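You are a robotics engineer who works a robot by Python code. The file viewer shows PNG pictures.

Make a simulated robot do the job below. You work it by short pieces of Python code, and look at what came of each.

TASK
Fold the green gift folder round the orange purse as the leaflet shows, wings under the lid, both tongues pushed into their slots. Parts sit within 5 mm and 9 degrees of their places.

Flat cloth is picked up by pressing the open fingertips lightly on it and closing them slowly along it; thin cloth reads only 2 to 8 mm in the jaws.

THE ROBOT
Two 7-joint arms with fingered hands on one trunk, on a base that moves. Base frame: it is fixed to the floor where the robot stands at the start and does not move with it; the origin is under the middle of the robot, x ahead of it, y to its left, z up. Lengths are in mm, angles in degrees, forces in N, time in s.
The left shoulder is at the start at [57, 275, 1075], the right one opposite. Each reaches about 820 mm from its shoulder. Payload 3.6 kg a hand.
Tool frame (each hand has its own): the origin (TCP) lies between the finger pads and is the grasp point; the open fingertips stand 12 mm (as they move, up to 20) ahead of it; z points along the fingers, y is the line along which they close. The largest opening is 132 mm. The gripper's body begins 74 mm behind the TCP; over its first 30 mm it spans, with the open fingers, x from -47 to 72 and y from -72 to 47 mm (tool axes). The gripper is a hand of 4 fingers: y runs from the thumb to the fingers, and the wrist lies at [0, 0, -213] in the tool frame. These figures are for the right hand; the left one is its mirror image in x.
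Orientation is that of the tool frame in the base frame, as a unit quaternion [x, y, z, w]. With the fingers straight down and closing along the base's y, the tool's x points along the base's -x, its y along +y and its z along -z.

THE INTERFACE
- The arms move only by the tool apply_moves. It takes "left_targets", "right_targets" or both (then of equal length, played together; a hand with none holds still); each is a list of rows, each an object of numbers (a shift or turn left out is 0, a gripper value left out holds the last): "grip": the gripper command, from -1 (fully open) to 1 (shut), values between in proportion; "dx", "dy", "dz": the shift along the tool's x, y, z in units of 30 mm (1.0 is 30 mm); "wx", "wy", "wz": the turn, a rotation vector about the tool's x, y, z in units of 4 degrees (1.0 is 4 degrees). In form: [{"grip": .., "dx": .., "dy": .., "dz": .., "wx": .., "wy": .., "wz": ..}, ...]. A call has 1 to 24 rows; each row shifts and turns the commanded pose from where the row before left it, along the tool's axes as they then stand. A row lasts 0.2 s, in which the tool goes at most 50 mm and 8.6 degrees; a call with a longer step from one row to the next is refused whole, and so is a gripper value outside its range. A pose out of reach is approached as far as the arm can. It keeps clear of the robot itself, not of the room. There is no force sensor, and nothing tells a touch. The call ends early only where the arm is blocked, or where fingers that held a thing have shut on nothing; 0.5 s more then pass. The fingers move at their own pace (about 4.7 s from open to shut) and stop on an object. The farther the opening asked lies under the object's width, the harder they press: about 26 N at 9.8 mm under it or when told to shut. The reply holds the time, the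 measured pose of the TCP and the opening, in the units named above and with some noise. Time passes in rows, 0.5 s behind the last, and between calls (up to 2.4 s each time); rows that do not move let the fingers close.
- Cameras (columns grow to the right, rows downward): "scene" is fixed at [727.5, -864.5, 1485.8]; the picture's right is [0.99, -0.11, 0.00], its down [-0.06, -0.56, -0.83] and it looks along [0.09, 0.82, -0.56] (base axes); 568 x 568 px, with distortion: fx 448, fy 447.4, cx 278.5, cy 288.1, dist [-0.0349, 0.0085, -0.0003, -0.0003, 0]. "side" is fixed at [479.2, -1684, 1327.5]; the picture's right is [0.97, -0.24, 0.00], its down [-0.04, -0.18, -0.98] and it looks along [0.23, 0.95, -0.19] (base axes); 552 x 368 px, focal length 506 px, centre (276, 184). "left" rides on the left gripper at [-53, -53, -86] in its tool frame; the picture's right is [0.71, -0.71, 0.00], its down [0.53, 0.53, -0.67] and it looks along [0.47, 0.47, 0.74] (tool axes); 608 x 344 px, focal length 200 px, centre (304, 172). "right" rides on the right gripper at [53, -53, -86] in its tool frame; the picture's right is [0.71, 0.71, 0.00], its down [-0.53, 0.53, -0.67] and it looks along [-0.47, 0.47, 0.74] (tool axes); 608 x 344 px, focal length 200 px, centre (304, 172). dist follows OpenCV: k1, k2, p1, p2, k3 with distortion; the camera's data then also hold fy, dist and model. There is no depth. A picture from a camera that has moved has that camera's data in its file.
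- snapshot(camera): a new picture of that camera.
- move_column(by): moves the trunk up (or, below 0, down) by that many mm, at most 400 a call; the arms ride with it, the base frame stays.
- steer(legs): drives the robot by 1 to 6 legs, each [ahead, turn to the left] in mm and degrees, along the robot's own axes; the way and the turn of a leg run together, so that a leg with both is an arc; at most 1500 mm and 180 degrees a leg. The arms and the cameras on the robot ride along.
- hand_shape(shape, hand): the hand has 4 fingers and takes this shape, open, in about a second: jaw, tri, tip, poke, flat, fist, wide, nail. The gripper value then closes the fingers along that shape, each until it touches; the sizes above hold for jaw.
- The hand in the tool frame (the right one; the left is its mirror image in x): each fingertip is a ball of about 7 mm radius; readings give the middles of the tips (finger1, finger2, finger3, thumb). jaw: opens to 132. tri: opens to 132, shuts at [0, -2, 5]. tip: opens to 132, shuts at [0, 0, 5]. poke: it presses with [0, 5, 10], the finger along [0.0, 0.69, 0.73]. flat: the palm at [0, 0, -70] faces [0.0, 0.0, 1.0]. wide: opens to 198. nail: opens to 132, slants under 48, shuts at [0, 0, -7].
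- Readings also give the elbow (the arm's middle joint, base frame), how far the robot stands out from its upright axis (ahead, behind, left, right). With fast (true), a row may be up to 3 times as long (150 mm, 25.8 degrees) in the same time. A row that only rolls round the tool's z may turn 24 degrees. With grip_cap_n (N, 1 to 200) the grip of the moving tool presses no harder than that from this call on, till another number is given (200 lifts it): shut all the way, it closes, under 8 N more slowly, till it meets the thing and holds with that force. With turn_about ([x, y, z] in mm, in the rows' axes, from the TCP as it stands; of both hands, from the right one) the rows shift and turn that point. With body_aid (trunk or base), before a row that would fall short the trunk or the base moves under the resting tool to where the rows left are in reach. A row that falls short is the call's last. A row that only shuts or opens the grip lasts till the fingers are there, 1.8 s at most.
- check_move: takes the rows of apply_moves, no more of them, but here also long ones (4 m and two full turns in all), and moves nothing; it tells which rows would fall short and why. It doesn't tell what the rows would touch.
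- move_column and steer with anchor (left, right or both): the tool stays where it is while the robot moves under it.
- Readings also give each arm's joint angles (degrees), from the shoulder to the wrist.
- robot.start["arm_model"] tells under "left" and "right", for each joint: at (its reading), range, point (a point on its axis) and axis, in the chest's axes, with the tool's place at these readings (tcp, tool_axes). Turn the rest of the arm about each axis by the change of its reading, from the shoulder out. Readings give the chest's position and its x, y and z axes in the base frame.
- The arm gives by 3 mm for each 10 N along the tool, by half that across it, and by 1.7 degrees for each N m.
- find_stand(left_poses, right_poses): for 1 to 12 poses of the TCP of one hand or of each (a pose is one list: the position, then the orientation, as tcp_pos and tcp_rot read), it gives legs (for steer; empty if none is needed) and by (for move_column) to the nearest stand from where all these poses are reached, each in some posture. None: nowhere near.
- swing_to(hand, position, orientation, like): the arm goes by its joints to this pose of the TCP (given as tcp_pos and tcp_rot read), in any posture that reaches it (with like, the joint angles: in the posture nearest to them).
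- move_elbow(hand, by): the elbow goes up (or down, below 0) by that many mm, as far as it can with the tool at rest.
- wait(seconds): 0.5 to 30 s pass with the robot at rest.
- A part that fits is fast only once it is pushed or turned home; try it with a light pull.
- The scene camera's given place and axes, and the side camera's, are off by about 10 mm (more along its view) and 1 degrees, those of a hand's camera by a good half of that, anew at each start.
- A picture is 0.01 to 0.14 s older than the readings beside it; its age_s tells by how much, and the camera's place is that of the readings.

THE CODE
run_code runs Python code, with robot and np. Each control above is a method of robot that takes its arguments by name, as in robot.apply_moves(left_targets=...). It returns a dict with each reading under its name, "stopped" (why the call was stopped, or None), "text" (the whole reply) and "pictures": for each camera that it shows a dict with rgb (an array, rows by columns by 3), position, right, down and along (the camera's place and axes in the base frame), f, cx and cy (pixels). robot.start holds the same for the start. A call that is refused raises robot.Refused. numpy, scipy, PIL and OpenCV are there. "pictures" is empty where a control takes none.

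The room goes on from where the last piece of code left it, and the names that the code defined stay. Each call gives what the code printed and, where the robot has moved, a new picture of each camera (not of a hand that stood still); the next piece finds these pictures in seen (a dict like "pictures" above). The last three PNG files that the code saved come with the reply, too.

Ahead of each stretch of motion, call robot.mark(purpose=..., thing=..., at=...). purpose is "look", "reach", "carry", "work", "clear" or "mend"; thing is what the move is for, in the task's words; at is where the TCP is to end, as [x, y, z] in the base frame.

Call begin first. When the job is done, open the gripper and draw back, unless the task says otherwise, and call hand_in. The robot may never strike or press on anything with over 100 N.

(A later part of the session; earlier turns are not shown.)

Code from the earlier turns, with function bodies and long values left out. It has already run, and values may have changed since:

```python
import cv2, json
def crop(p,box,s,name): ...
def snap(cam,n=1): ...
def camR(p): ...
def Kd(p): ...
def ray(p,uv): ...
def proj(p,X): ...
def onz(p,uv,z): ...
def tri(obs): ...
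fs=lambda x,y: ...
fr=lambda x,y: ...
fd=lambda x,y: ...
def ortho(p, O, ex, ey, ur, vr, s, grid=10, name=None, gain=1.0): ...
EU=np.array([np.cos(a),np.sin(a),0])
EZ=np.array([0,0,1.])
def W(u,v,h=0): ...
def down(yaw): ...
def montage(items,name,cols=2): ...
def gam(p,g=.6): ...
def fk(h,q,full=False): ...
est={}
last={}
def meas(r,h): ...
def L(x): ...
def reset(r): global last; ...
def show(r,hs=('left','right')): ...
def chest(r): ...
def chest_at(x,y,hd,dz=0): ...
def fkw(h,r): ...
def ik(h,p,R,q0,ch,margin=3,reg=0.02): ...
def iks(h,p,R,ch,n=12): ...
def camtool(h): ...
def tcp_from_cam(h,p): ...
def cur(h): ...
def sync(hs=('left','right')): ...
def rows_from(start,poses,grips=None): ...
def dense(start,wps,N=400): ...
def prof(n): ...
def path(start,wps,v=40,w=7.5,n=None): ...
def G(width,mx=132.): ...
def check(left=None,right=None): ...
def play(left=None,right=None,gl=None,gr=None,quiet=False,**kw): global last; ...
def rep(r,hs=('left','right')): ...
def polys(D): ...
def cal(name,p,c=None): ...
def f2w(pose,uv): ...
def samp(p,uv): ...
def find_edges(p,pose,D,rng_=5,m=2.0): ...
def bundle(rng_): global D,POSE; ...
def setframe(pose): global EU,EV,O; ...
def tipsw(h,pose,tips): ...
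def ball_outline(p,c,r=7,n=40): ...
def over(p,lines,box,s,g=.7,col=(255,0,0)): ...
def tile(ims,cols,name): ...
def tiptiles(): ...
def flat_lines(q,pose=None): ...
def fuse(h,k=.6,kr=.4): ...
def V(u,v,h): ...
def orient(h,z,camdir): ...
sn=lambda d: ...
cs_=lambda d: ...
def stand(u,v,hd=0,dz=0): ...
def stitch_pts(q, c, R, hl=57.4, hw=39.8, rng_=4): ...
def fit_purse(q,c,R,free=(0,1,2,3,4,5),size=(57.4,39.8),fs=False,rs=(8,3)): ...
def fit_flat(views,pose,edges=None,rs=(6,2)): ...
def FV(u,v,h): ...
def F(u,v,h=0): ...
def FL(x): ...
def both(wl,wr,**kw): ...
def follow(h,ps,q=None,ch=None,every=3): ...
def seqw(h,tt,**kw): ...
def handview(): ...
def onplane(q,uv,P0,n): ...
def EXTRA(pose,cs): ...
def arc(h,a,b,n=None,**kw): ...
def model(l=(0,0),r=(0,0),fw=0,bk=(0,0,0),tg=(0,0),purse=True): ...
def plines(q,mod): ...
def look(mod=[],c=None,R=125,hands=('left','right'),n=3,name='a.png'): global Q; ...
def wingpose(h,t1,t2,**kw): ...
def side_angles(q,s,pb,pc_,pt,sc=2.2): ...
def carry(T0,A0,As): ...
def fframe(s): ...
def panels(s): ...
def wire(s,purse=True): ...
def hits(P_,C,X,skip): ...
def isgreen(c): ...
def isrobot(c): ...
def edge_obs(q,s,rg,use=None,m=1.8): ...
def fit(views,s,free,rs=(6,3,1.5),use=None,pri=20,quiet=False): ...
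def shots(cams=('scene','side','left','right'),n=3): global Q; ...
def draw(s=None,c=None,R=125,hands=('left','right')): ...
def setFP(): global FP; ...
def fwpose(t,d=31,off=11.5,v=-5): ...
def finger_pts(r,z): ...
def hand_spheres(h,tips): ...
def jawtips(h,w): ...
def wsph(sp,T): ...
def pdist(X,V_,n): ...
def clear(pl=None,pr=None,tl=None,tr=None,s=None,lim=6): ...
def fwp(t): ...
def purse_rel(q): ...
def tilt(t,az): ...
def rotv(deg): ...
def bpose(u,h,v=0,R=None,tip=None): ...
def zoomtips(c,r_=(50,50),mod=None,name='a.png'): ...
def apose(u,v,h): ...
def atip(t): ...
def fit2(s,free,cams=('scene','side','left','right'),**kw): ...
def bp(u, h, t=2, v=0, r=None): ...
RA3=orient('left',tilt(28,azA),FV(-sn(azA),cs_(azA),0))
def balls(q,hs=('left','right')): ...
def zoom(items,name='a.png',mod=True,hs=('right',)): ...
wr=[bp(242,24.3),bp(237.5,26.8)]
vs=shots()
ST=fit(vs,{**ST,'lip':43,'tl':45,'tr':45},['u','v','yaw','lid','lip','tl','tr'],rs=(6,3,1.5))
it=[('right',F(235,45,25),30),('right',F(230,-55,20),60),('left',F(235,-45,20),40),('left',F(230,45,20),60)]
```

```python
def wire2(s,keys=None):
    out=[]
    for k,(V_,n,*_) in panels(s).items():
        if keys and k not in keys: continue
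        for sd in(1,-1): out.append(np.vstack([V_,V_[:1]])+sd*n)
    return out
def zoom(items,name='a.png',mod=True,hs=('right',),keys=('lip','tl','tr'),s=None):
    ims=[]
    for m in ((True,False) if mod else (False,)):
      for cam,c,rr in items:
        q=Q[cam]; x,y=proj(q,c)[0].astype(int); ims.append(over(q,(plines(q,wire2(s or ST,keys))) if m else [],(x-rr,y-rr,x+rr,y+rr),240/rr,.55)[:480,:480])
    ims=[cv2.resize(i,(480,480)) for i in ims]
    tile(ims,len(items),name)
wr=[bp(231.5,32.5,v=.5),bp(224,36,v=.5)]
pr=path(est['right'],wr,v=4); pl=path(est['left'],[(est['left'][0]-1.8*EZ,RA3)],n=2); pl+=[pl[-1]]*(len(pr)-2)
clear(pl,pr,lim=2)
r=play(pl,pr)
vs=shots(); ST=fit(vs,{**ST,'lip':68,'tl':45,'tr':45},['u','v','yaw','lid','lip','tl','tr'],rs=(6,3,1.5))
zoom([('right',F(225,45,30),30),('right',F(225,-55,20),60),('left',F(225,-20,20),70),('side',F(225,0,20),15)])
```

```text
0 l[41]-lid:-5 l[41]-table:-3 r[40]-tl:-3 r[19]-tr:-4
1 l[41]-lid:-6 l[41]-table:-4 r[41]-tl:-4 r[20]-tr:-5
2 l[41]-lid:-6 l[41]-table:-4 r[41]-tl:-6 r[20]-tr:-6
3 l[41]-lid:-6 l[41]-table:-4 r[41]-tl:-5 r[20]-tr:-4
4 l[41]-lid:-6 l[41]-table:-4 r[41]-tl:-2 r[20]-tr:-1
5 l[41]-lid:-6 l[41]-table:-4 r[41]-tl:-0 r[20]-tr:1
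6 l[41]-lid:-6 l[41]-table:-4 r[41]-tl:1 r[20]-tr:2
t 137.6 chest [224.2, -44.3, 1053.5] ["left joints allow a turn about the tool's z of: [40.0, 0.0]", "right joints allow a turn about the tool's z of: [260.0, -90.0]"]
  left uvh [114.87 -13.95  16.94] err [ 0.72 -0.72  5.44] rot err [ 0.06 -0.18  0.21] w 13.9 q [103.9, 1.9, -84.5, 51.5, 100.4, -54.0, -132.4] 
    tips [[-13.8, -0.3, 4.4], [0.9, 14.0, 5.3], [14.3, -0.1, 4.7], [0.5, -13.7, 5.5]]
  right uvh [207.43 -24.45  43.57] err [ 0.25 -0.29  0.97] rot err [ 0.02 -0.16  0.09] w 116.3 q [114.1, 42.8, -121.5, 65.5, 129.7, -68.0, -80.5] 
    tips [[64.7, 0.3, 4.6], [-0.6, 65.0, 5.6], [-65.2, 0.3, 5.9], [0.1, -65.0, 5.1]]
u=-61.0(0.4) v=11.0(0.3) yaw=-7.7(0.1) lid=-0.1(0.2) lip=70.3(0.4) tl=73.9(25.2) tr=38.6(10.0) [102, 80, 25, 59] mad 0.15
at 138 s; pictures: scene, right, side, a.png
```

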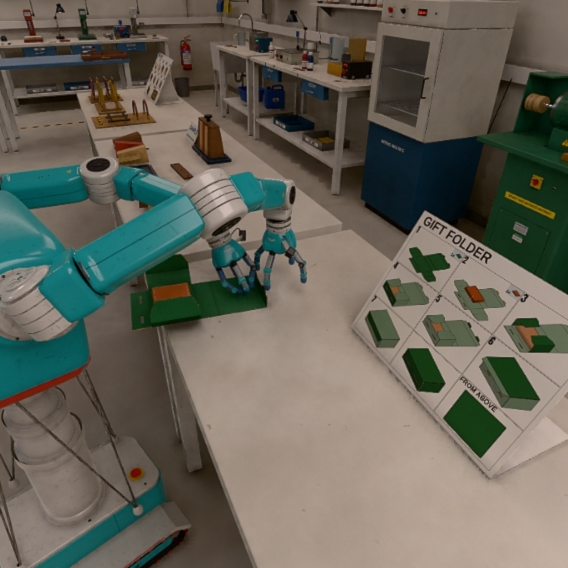

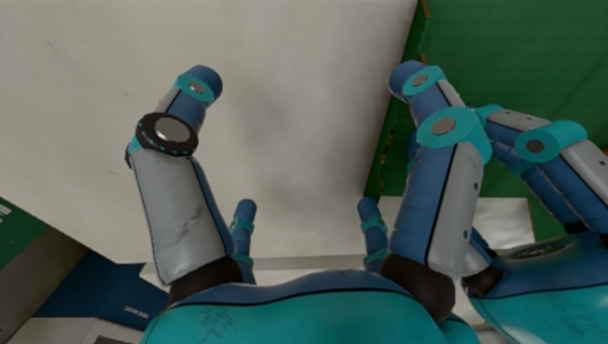

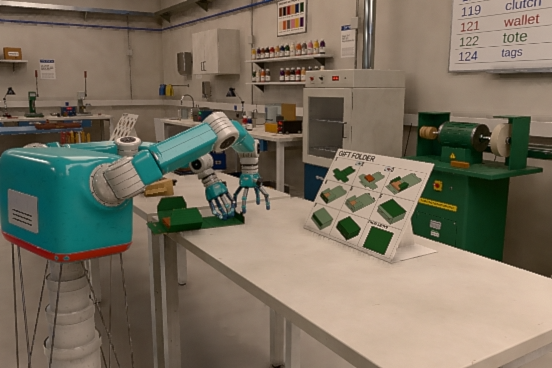

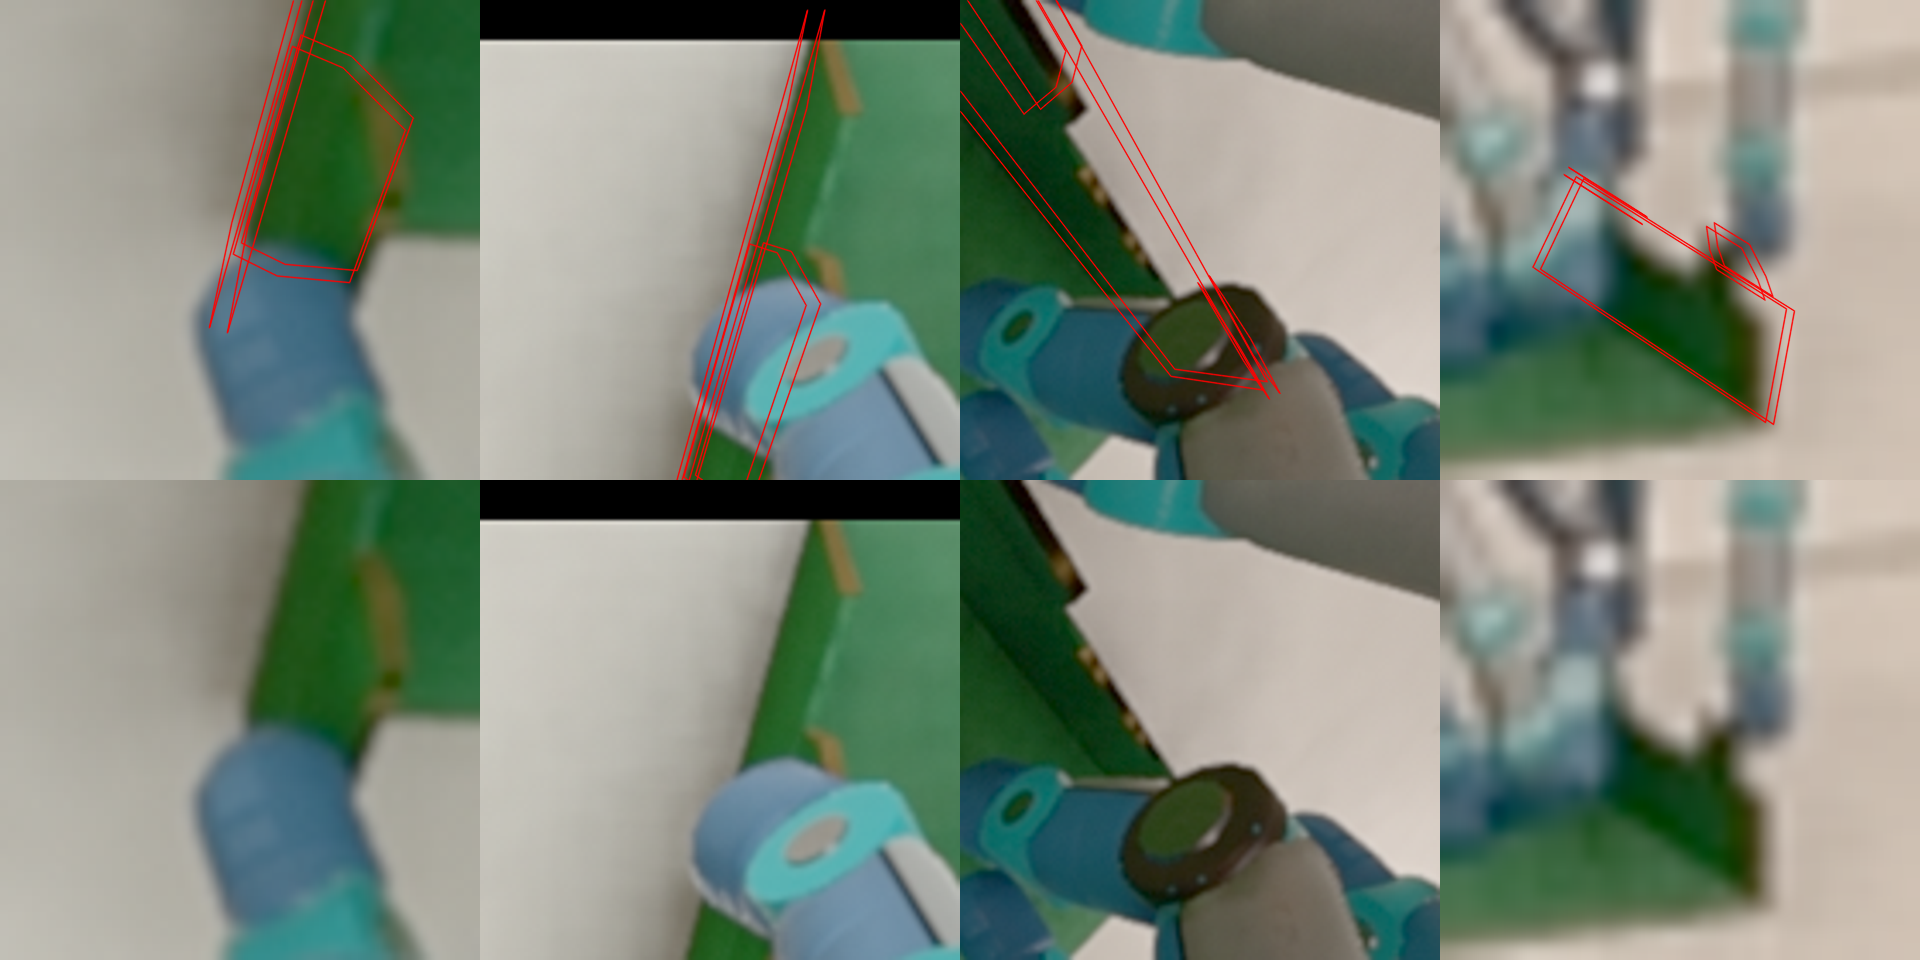

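```python
s1=fit(vs,{**ST,'lip':87,'tl':20,'tr':20},['u','v','yaw','lid','lip','tl','tr'],rs=(4,2,1.5))
zoom([('right',F(220,45,25),30),('right',F(220,-55,20),60),('left',F(220,10,20),70),('side',F(220,0,20),15)],s=s1)
```

```text
u=-62.4(0.3) v=8.9(0.3) yaw=-7.6(0.0) lid=-0.3(0.2) lip=77.1(0.8) tl=39.1(4.4) tr=25.1(5.3) [104, 79, 33, 53] mad 0.2
at 138 s; pictures: a.png
```

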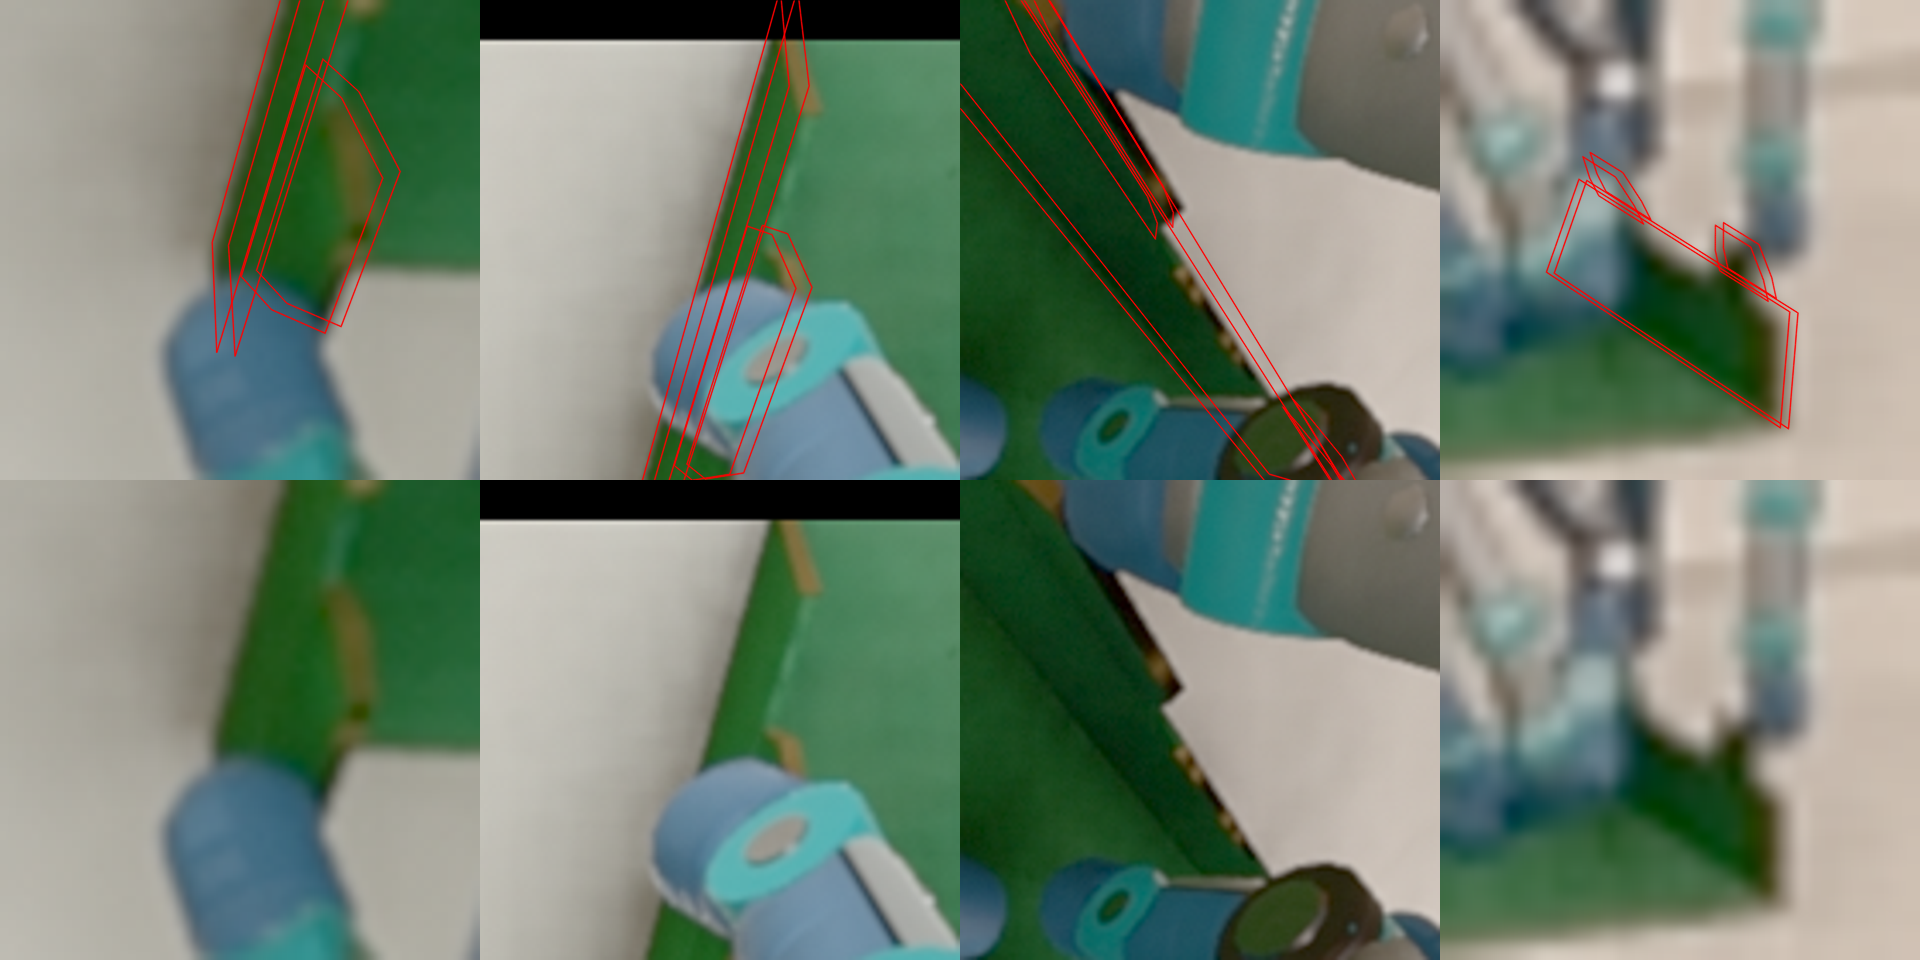

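```python
ST.update(u=-62.2,v=9.3,yaw=-7.6,lid=0,lip=82,tl=18,tr=18); setFP()
print(FL(tipsw('right',est['right'],last['right_fingertips'])).round(1)[:2])
wr=[bp(224.3,40.3),bp(220.5,39.6),bp(218.3,36.5),bp(217.5,33.5)]
r=play(None,path(est['right'],wr,v=3))
vs=shots(); s1=fit(vs,{**ST,'lip':78,'tl':60,'tr':60},['u','v','yaw','lid','lip','tl','tr'],rs=(4,2,1.5))
IT=[('right',F(218,45,25),30),('right',F(218,-55,20),60),('left',F(218,10,20),70),('side',F(218,0,20),15)]
zoom(IT,s={**ST,'lip':78,'tl':60,'tr':60}); print(FL(tipsw('right',cur('right'),last['right_fingertips'])).round(1)[:2])
```

```text
[[225.8 -43.2  36.4]
 [226.   48.7  35.4]]
t 139.7 chest [224.2, -44.2, 1053.5] ["right joints allow a turn about the tool's z of: [260.0, -100.0]"]
  right uvh [199.09 -26.54  39.98] err [ 0.34 -1.02 -0.12] rot err [ 0.05 -0.07  0.25] w 115.5 q [114.6, 43.9, -121.4, 68.4, 128.9, -67.1, -79.0] 
    tips [[64.7, 0.3, 4.6], [-0.6, 65.0, 5.6], [-65.2, 0.3, 5.9], [0.1, -65.0, 5.1]]
u=-62.5(0.3) v=9.0(0.3) yaw=-7.6(0.0) lid=-0.0(0.2) lip=89.9(0.6) tl=40.7(5.2) tr=61.4(25.1) [99, 79, 42, 54] mad 0.2
[[218.2 -46.7  33.7]
 [218.2  45.2  32.8]]
at 140 s; pictures: scene, right, side, a.png
```

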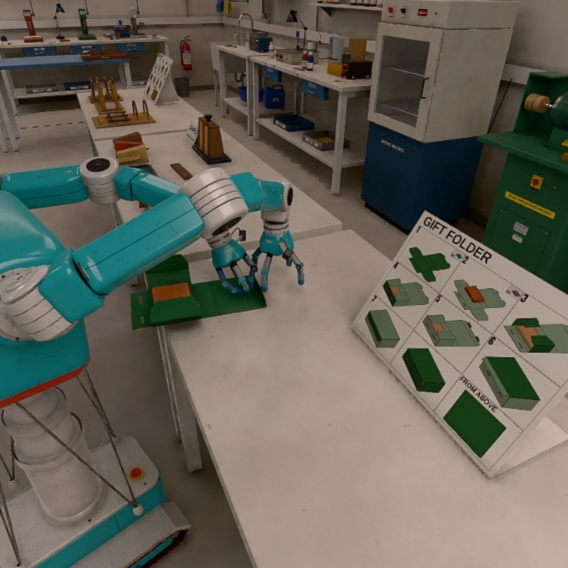

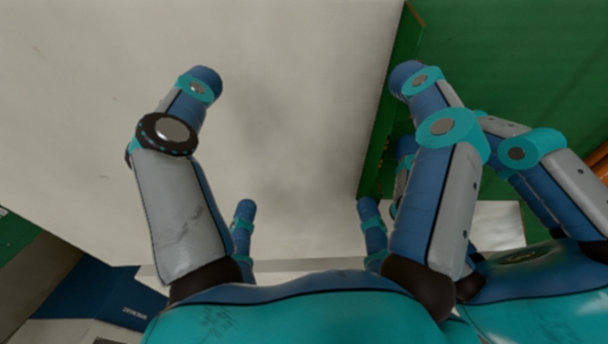

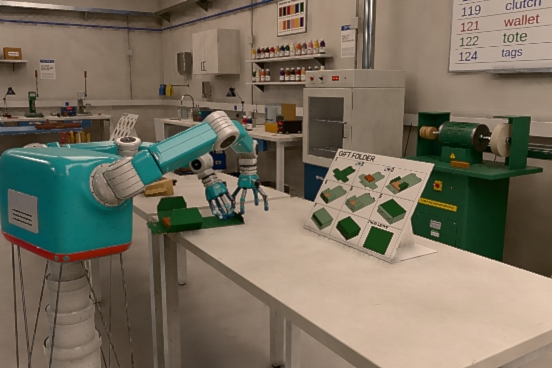

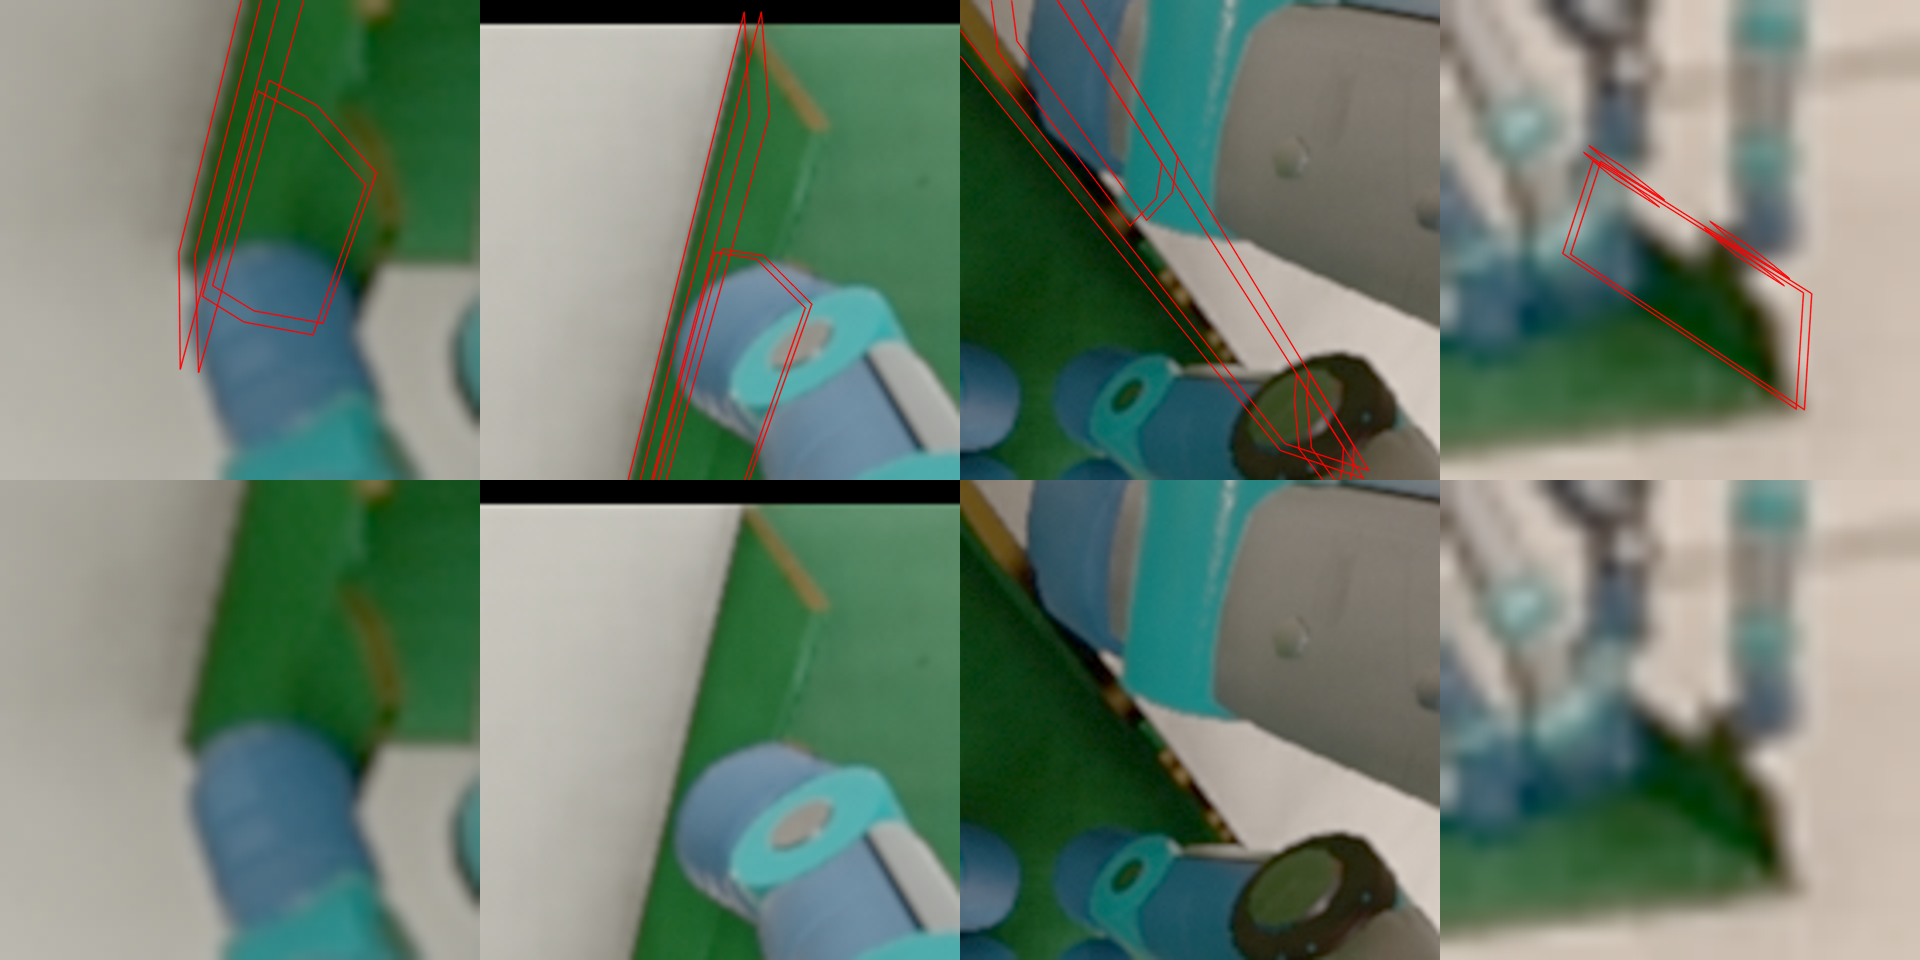

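```python
def cands(cs,items,name='a.png',keys=('lip','tl','tr')):
    ims=[]
    for c_ in cs:
        for cam,c,rr in items:
            q=Q[cam]; x,y=proj(q,c)[0].astype(int); ims.append(cv2.resize(over(q,plines(q,wire2({**ST,**c_},keys)) if c_ is not None else [],(x-rr,y-rr,x+rr,y+rr),240/rr,.55),(480,480)))
    tile(ims,len(items),name)
IT=[('right',F(210,35,28),22),('right',F(212,-60,18),45),('left',F(210,30,25),50),('side',F(212,-40,20),10)]
cands([dict(u=-63,lip=97,tl=12,tr=12),dict(u=-63,lip=97,tl=28,tr=28),dict(u=-63,lip=102,tl=12,tr=12)],IT)
```

```text
at 140 s; pictures: a.png
```

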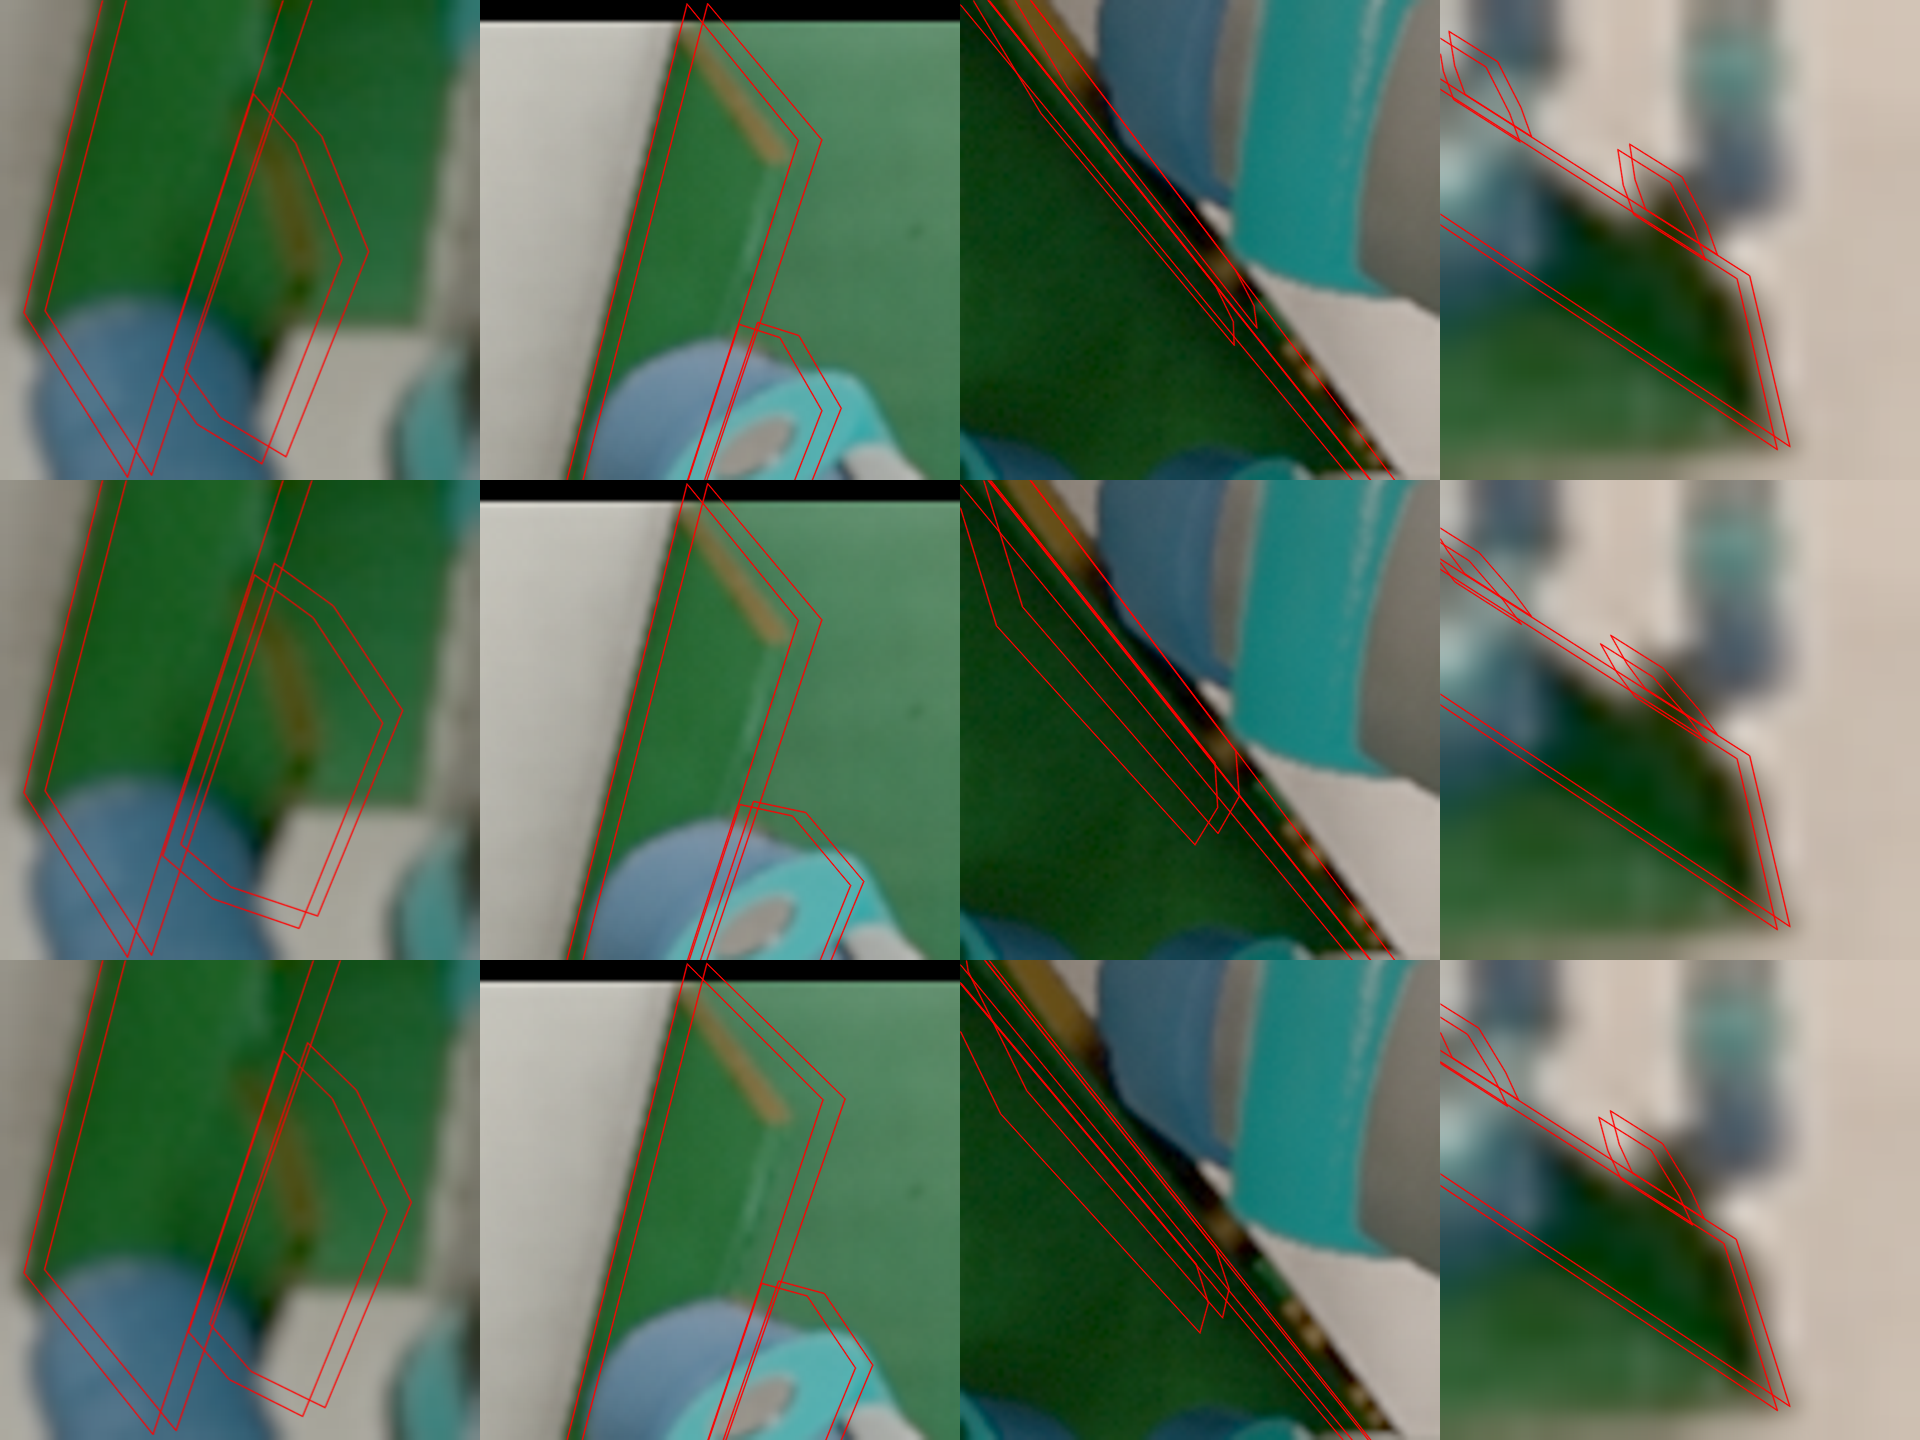

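```python
ST.update(lip=97,tl=12,tr=12)
print('full sweep clearance'); pr=path(est['right'],[bp(211,34),bp(204,31.5),bp(198,26),bp(195,20)],v=8); clear(None,pr,s={**ST,'lip':0,'tl':0,'tr':0,'z':-30},lim=-2.5+8)
wr=[bp(211.5,34),bp(206,32.5)]
r=play(None,path(est['right'],wr,v=4))
vs=shots(); print(FL(tipsw('right',cur('right'),last['right_fingertips'])).round(1)[:2])
IT=[('right',F(205,35,25),22),('right',F(208,-60,18),45),('left',F(205,30,25),50),('side',F(208,-40,20),10)]
cands([dict(lip=106,tl=35,tr=35),dict(lip=116,tl=15,tr=15),None],IT)
```

```text
full sweep clearance
0 l[41]-table:-4
1 l[41]-table:-4 hands((65), (27)):11
2 l[41]-table:-4 hands((65), (26)):7
3 l[41]-table:-4 hands((65), (25)):3
4 l[41]-table:-4 hands((65), (25)):2
t 141.1 chest [224.2, -44.2, 1053.2] ["right joints allow a turn about the tool's z of: [260.0, -100.0]"]
  right uvh [188.59 -24.54  38.53] err [ 1.24 -0.54 -0.57] rot err [ 0.07 -0.17  0.11] w 116.2 q [116.5, 44.5, -123.2, 72.5, 129.2, -65.0, -76.9] 
    tips [[64.7, 0.3, 4.6], [-0.2, 64.7, 6.2], [-65.2, 0.3, 5.9], [0.1, -65.0, 5.1]]
[[207.4 -46.   32.1]
 [207.6  45.4  30.7]]
at 141 s; pictures: scene, right, side, a.png
```

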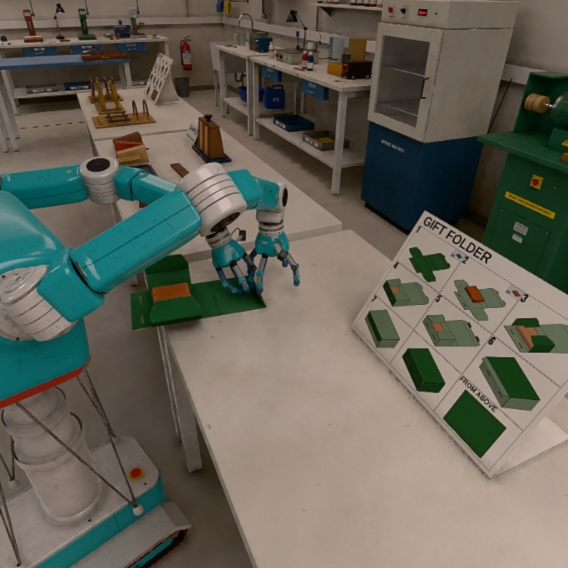

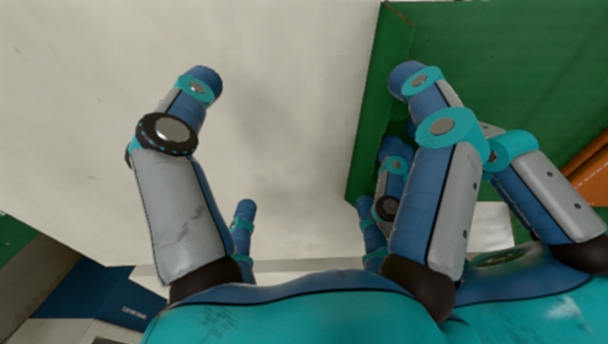

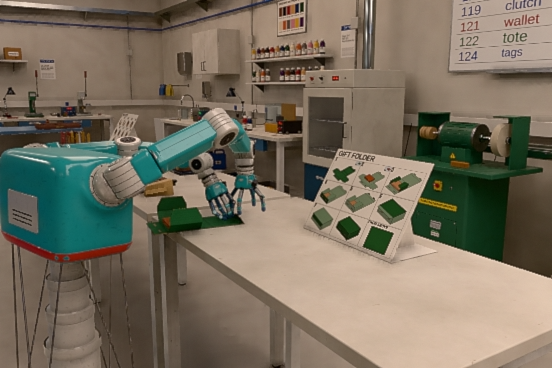

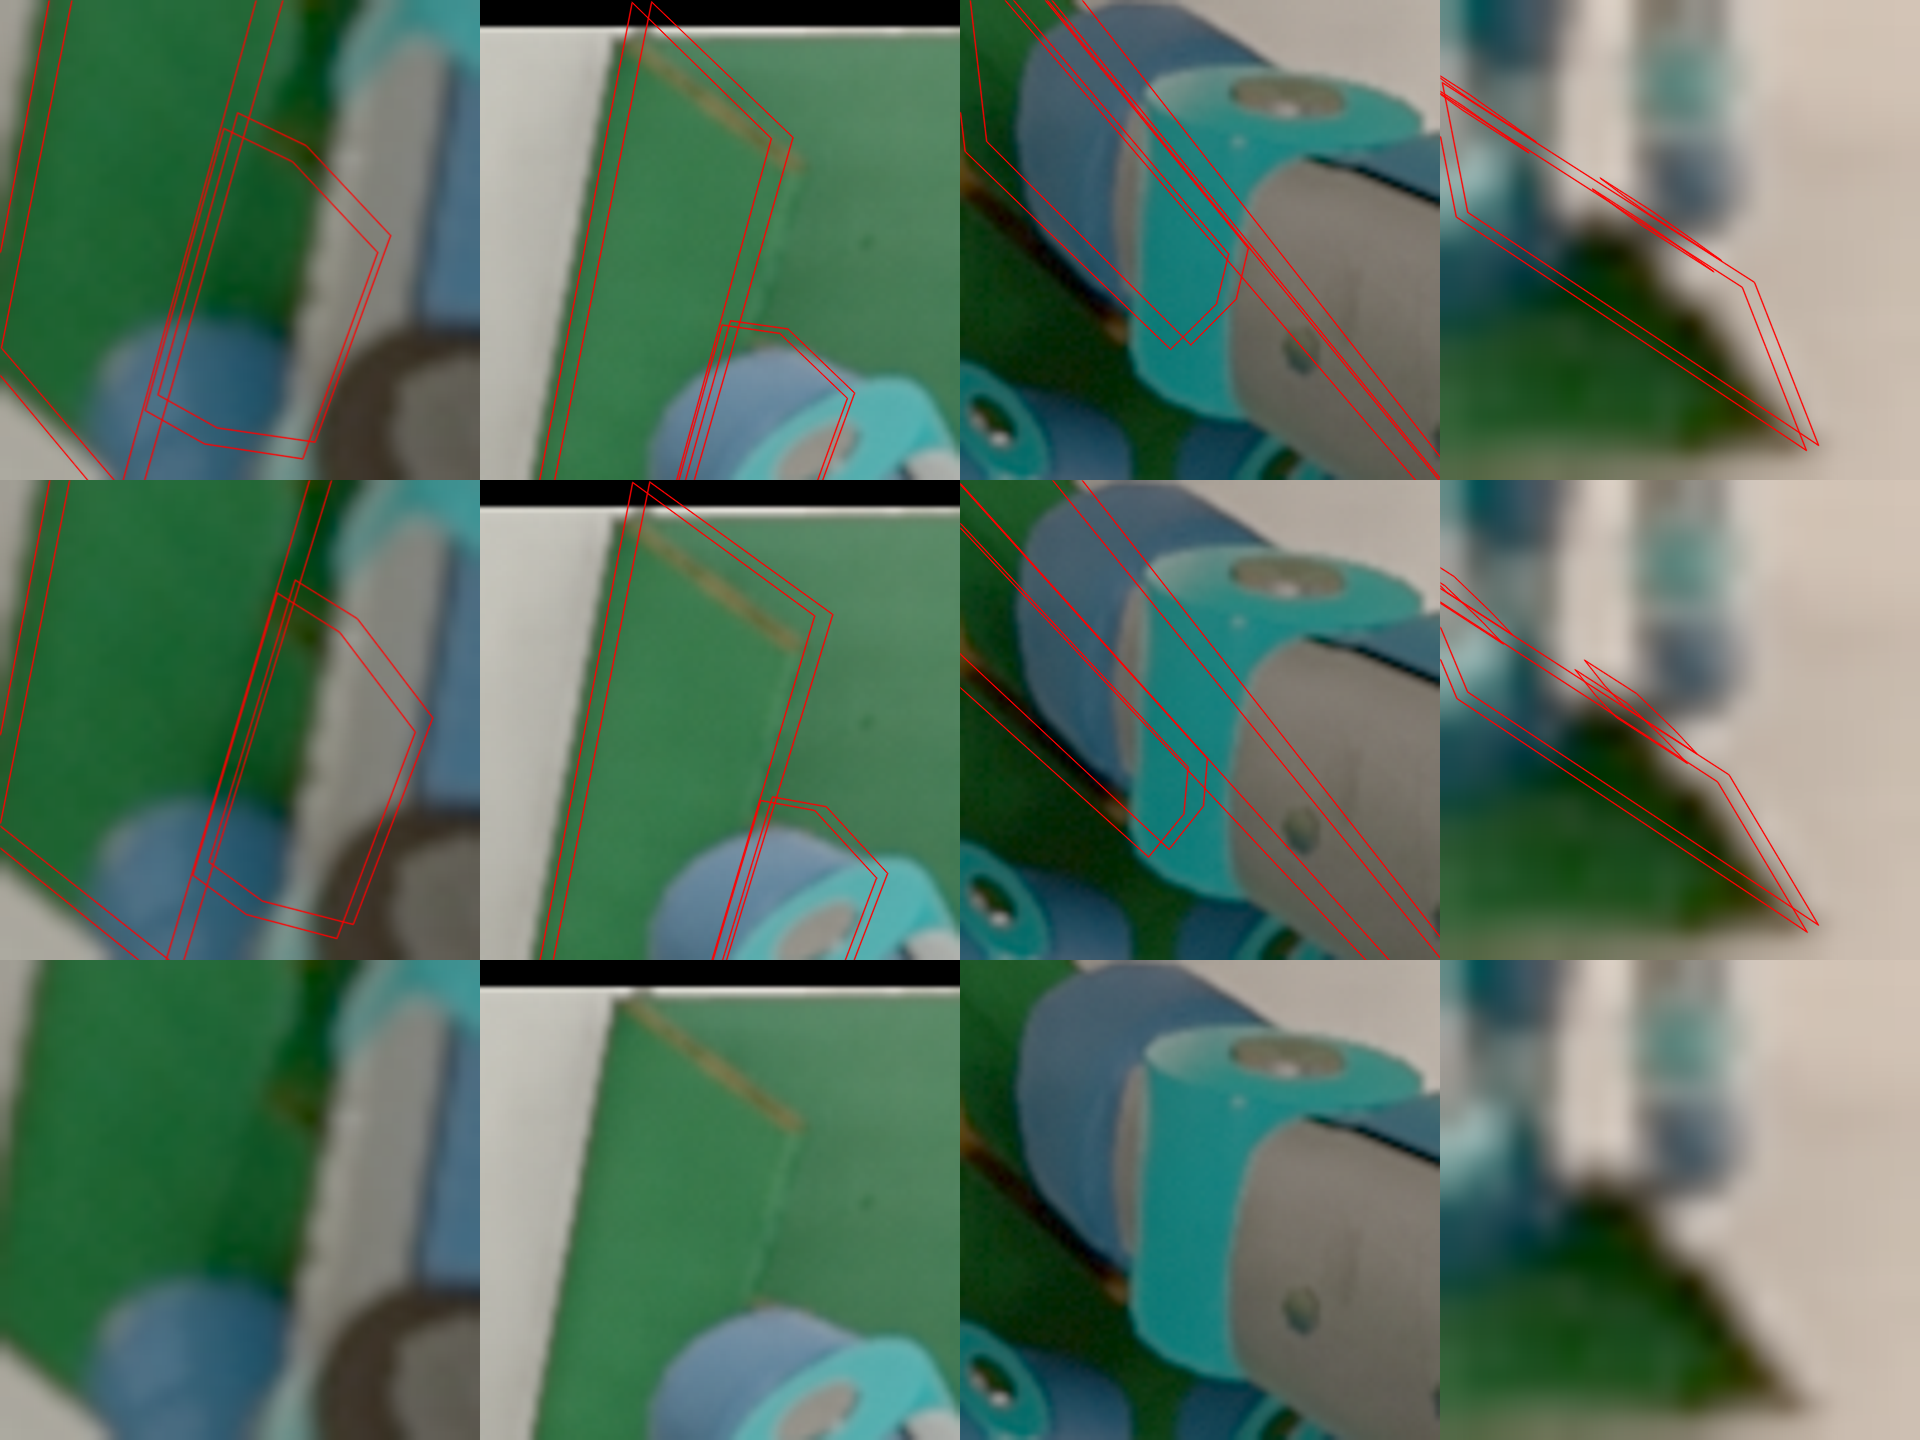

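```python
print('A tips',FL(tipsw('left',cur('left'),last['left_fingertips'])).round(1))
wr=[bp(201.5,29,v=1),bp(197.5,23.5,v=2)]
pr=path(est['right'],wr,v=4); clear(None,pr,s={**ST,'lip':0,'tl':0,'tr':0,'z':-30},lim=2)
r=play(None,pr)
vs=shots(); print(FL(tipsw('right',cur('right'),last['right_fingertips'])).round(1)[:2])
IT=[('right',F(200,35,20),30),('right',F(205,-60,15),45),('left',F(200,30,20),70),('side',F(203,-40,15),10)]
cands([dict(lip=130,tl=45,tr=45),dict(lip=140,tl=25,tr=25),None],IT)
```

```text
A tips [[180.5  12.1   8.7]
 [167.3  -3.7   8. ]
 [180.1 -14.6  17.7]
 [193.3  -0.3  16.9]]
0 l[41]-table:-4
1 l[41]-table:-4
2 l[41]-table:-4 hands((65), (26)):7
3 l[41]-table:-4 hands((65), (25)):6
4 l[41]-table:-4 hands((65), (25)):6
t 142.6 chest [225.8, -43.7, 1052.9] ["right joints allow a turn about the tool's z of: [260.0, -100.0]"]
  right uvh [177.48 -21.22  30.97] err [-1.71 -0.33  0.87] rot err [-0.01  0.09  0.17] w 116.6 q [116.3, 44.5, -123.1, 74.9, 128.4, -63.6, -75.0] 
    tips [[66.1, -0.4, 5.2], [-0.3, 66.9, 5.2], [-65.2, 0.3, 5.9], [0.1, -65.0, 5.1]]
[[195.5 -45.7  24.2]
 [194.6  48.8  24.2]]
at 143 s; pictures: scene, right, side, a.png
```

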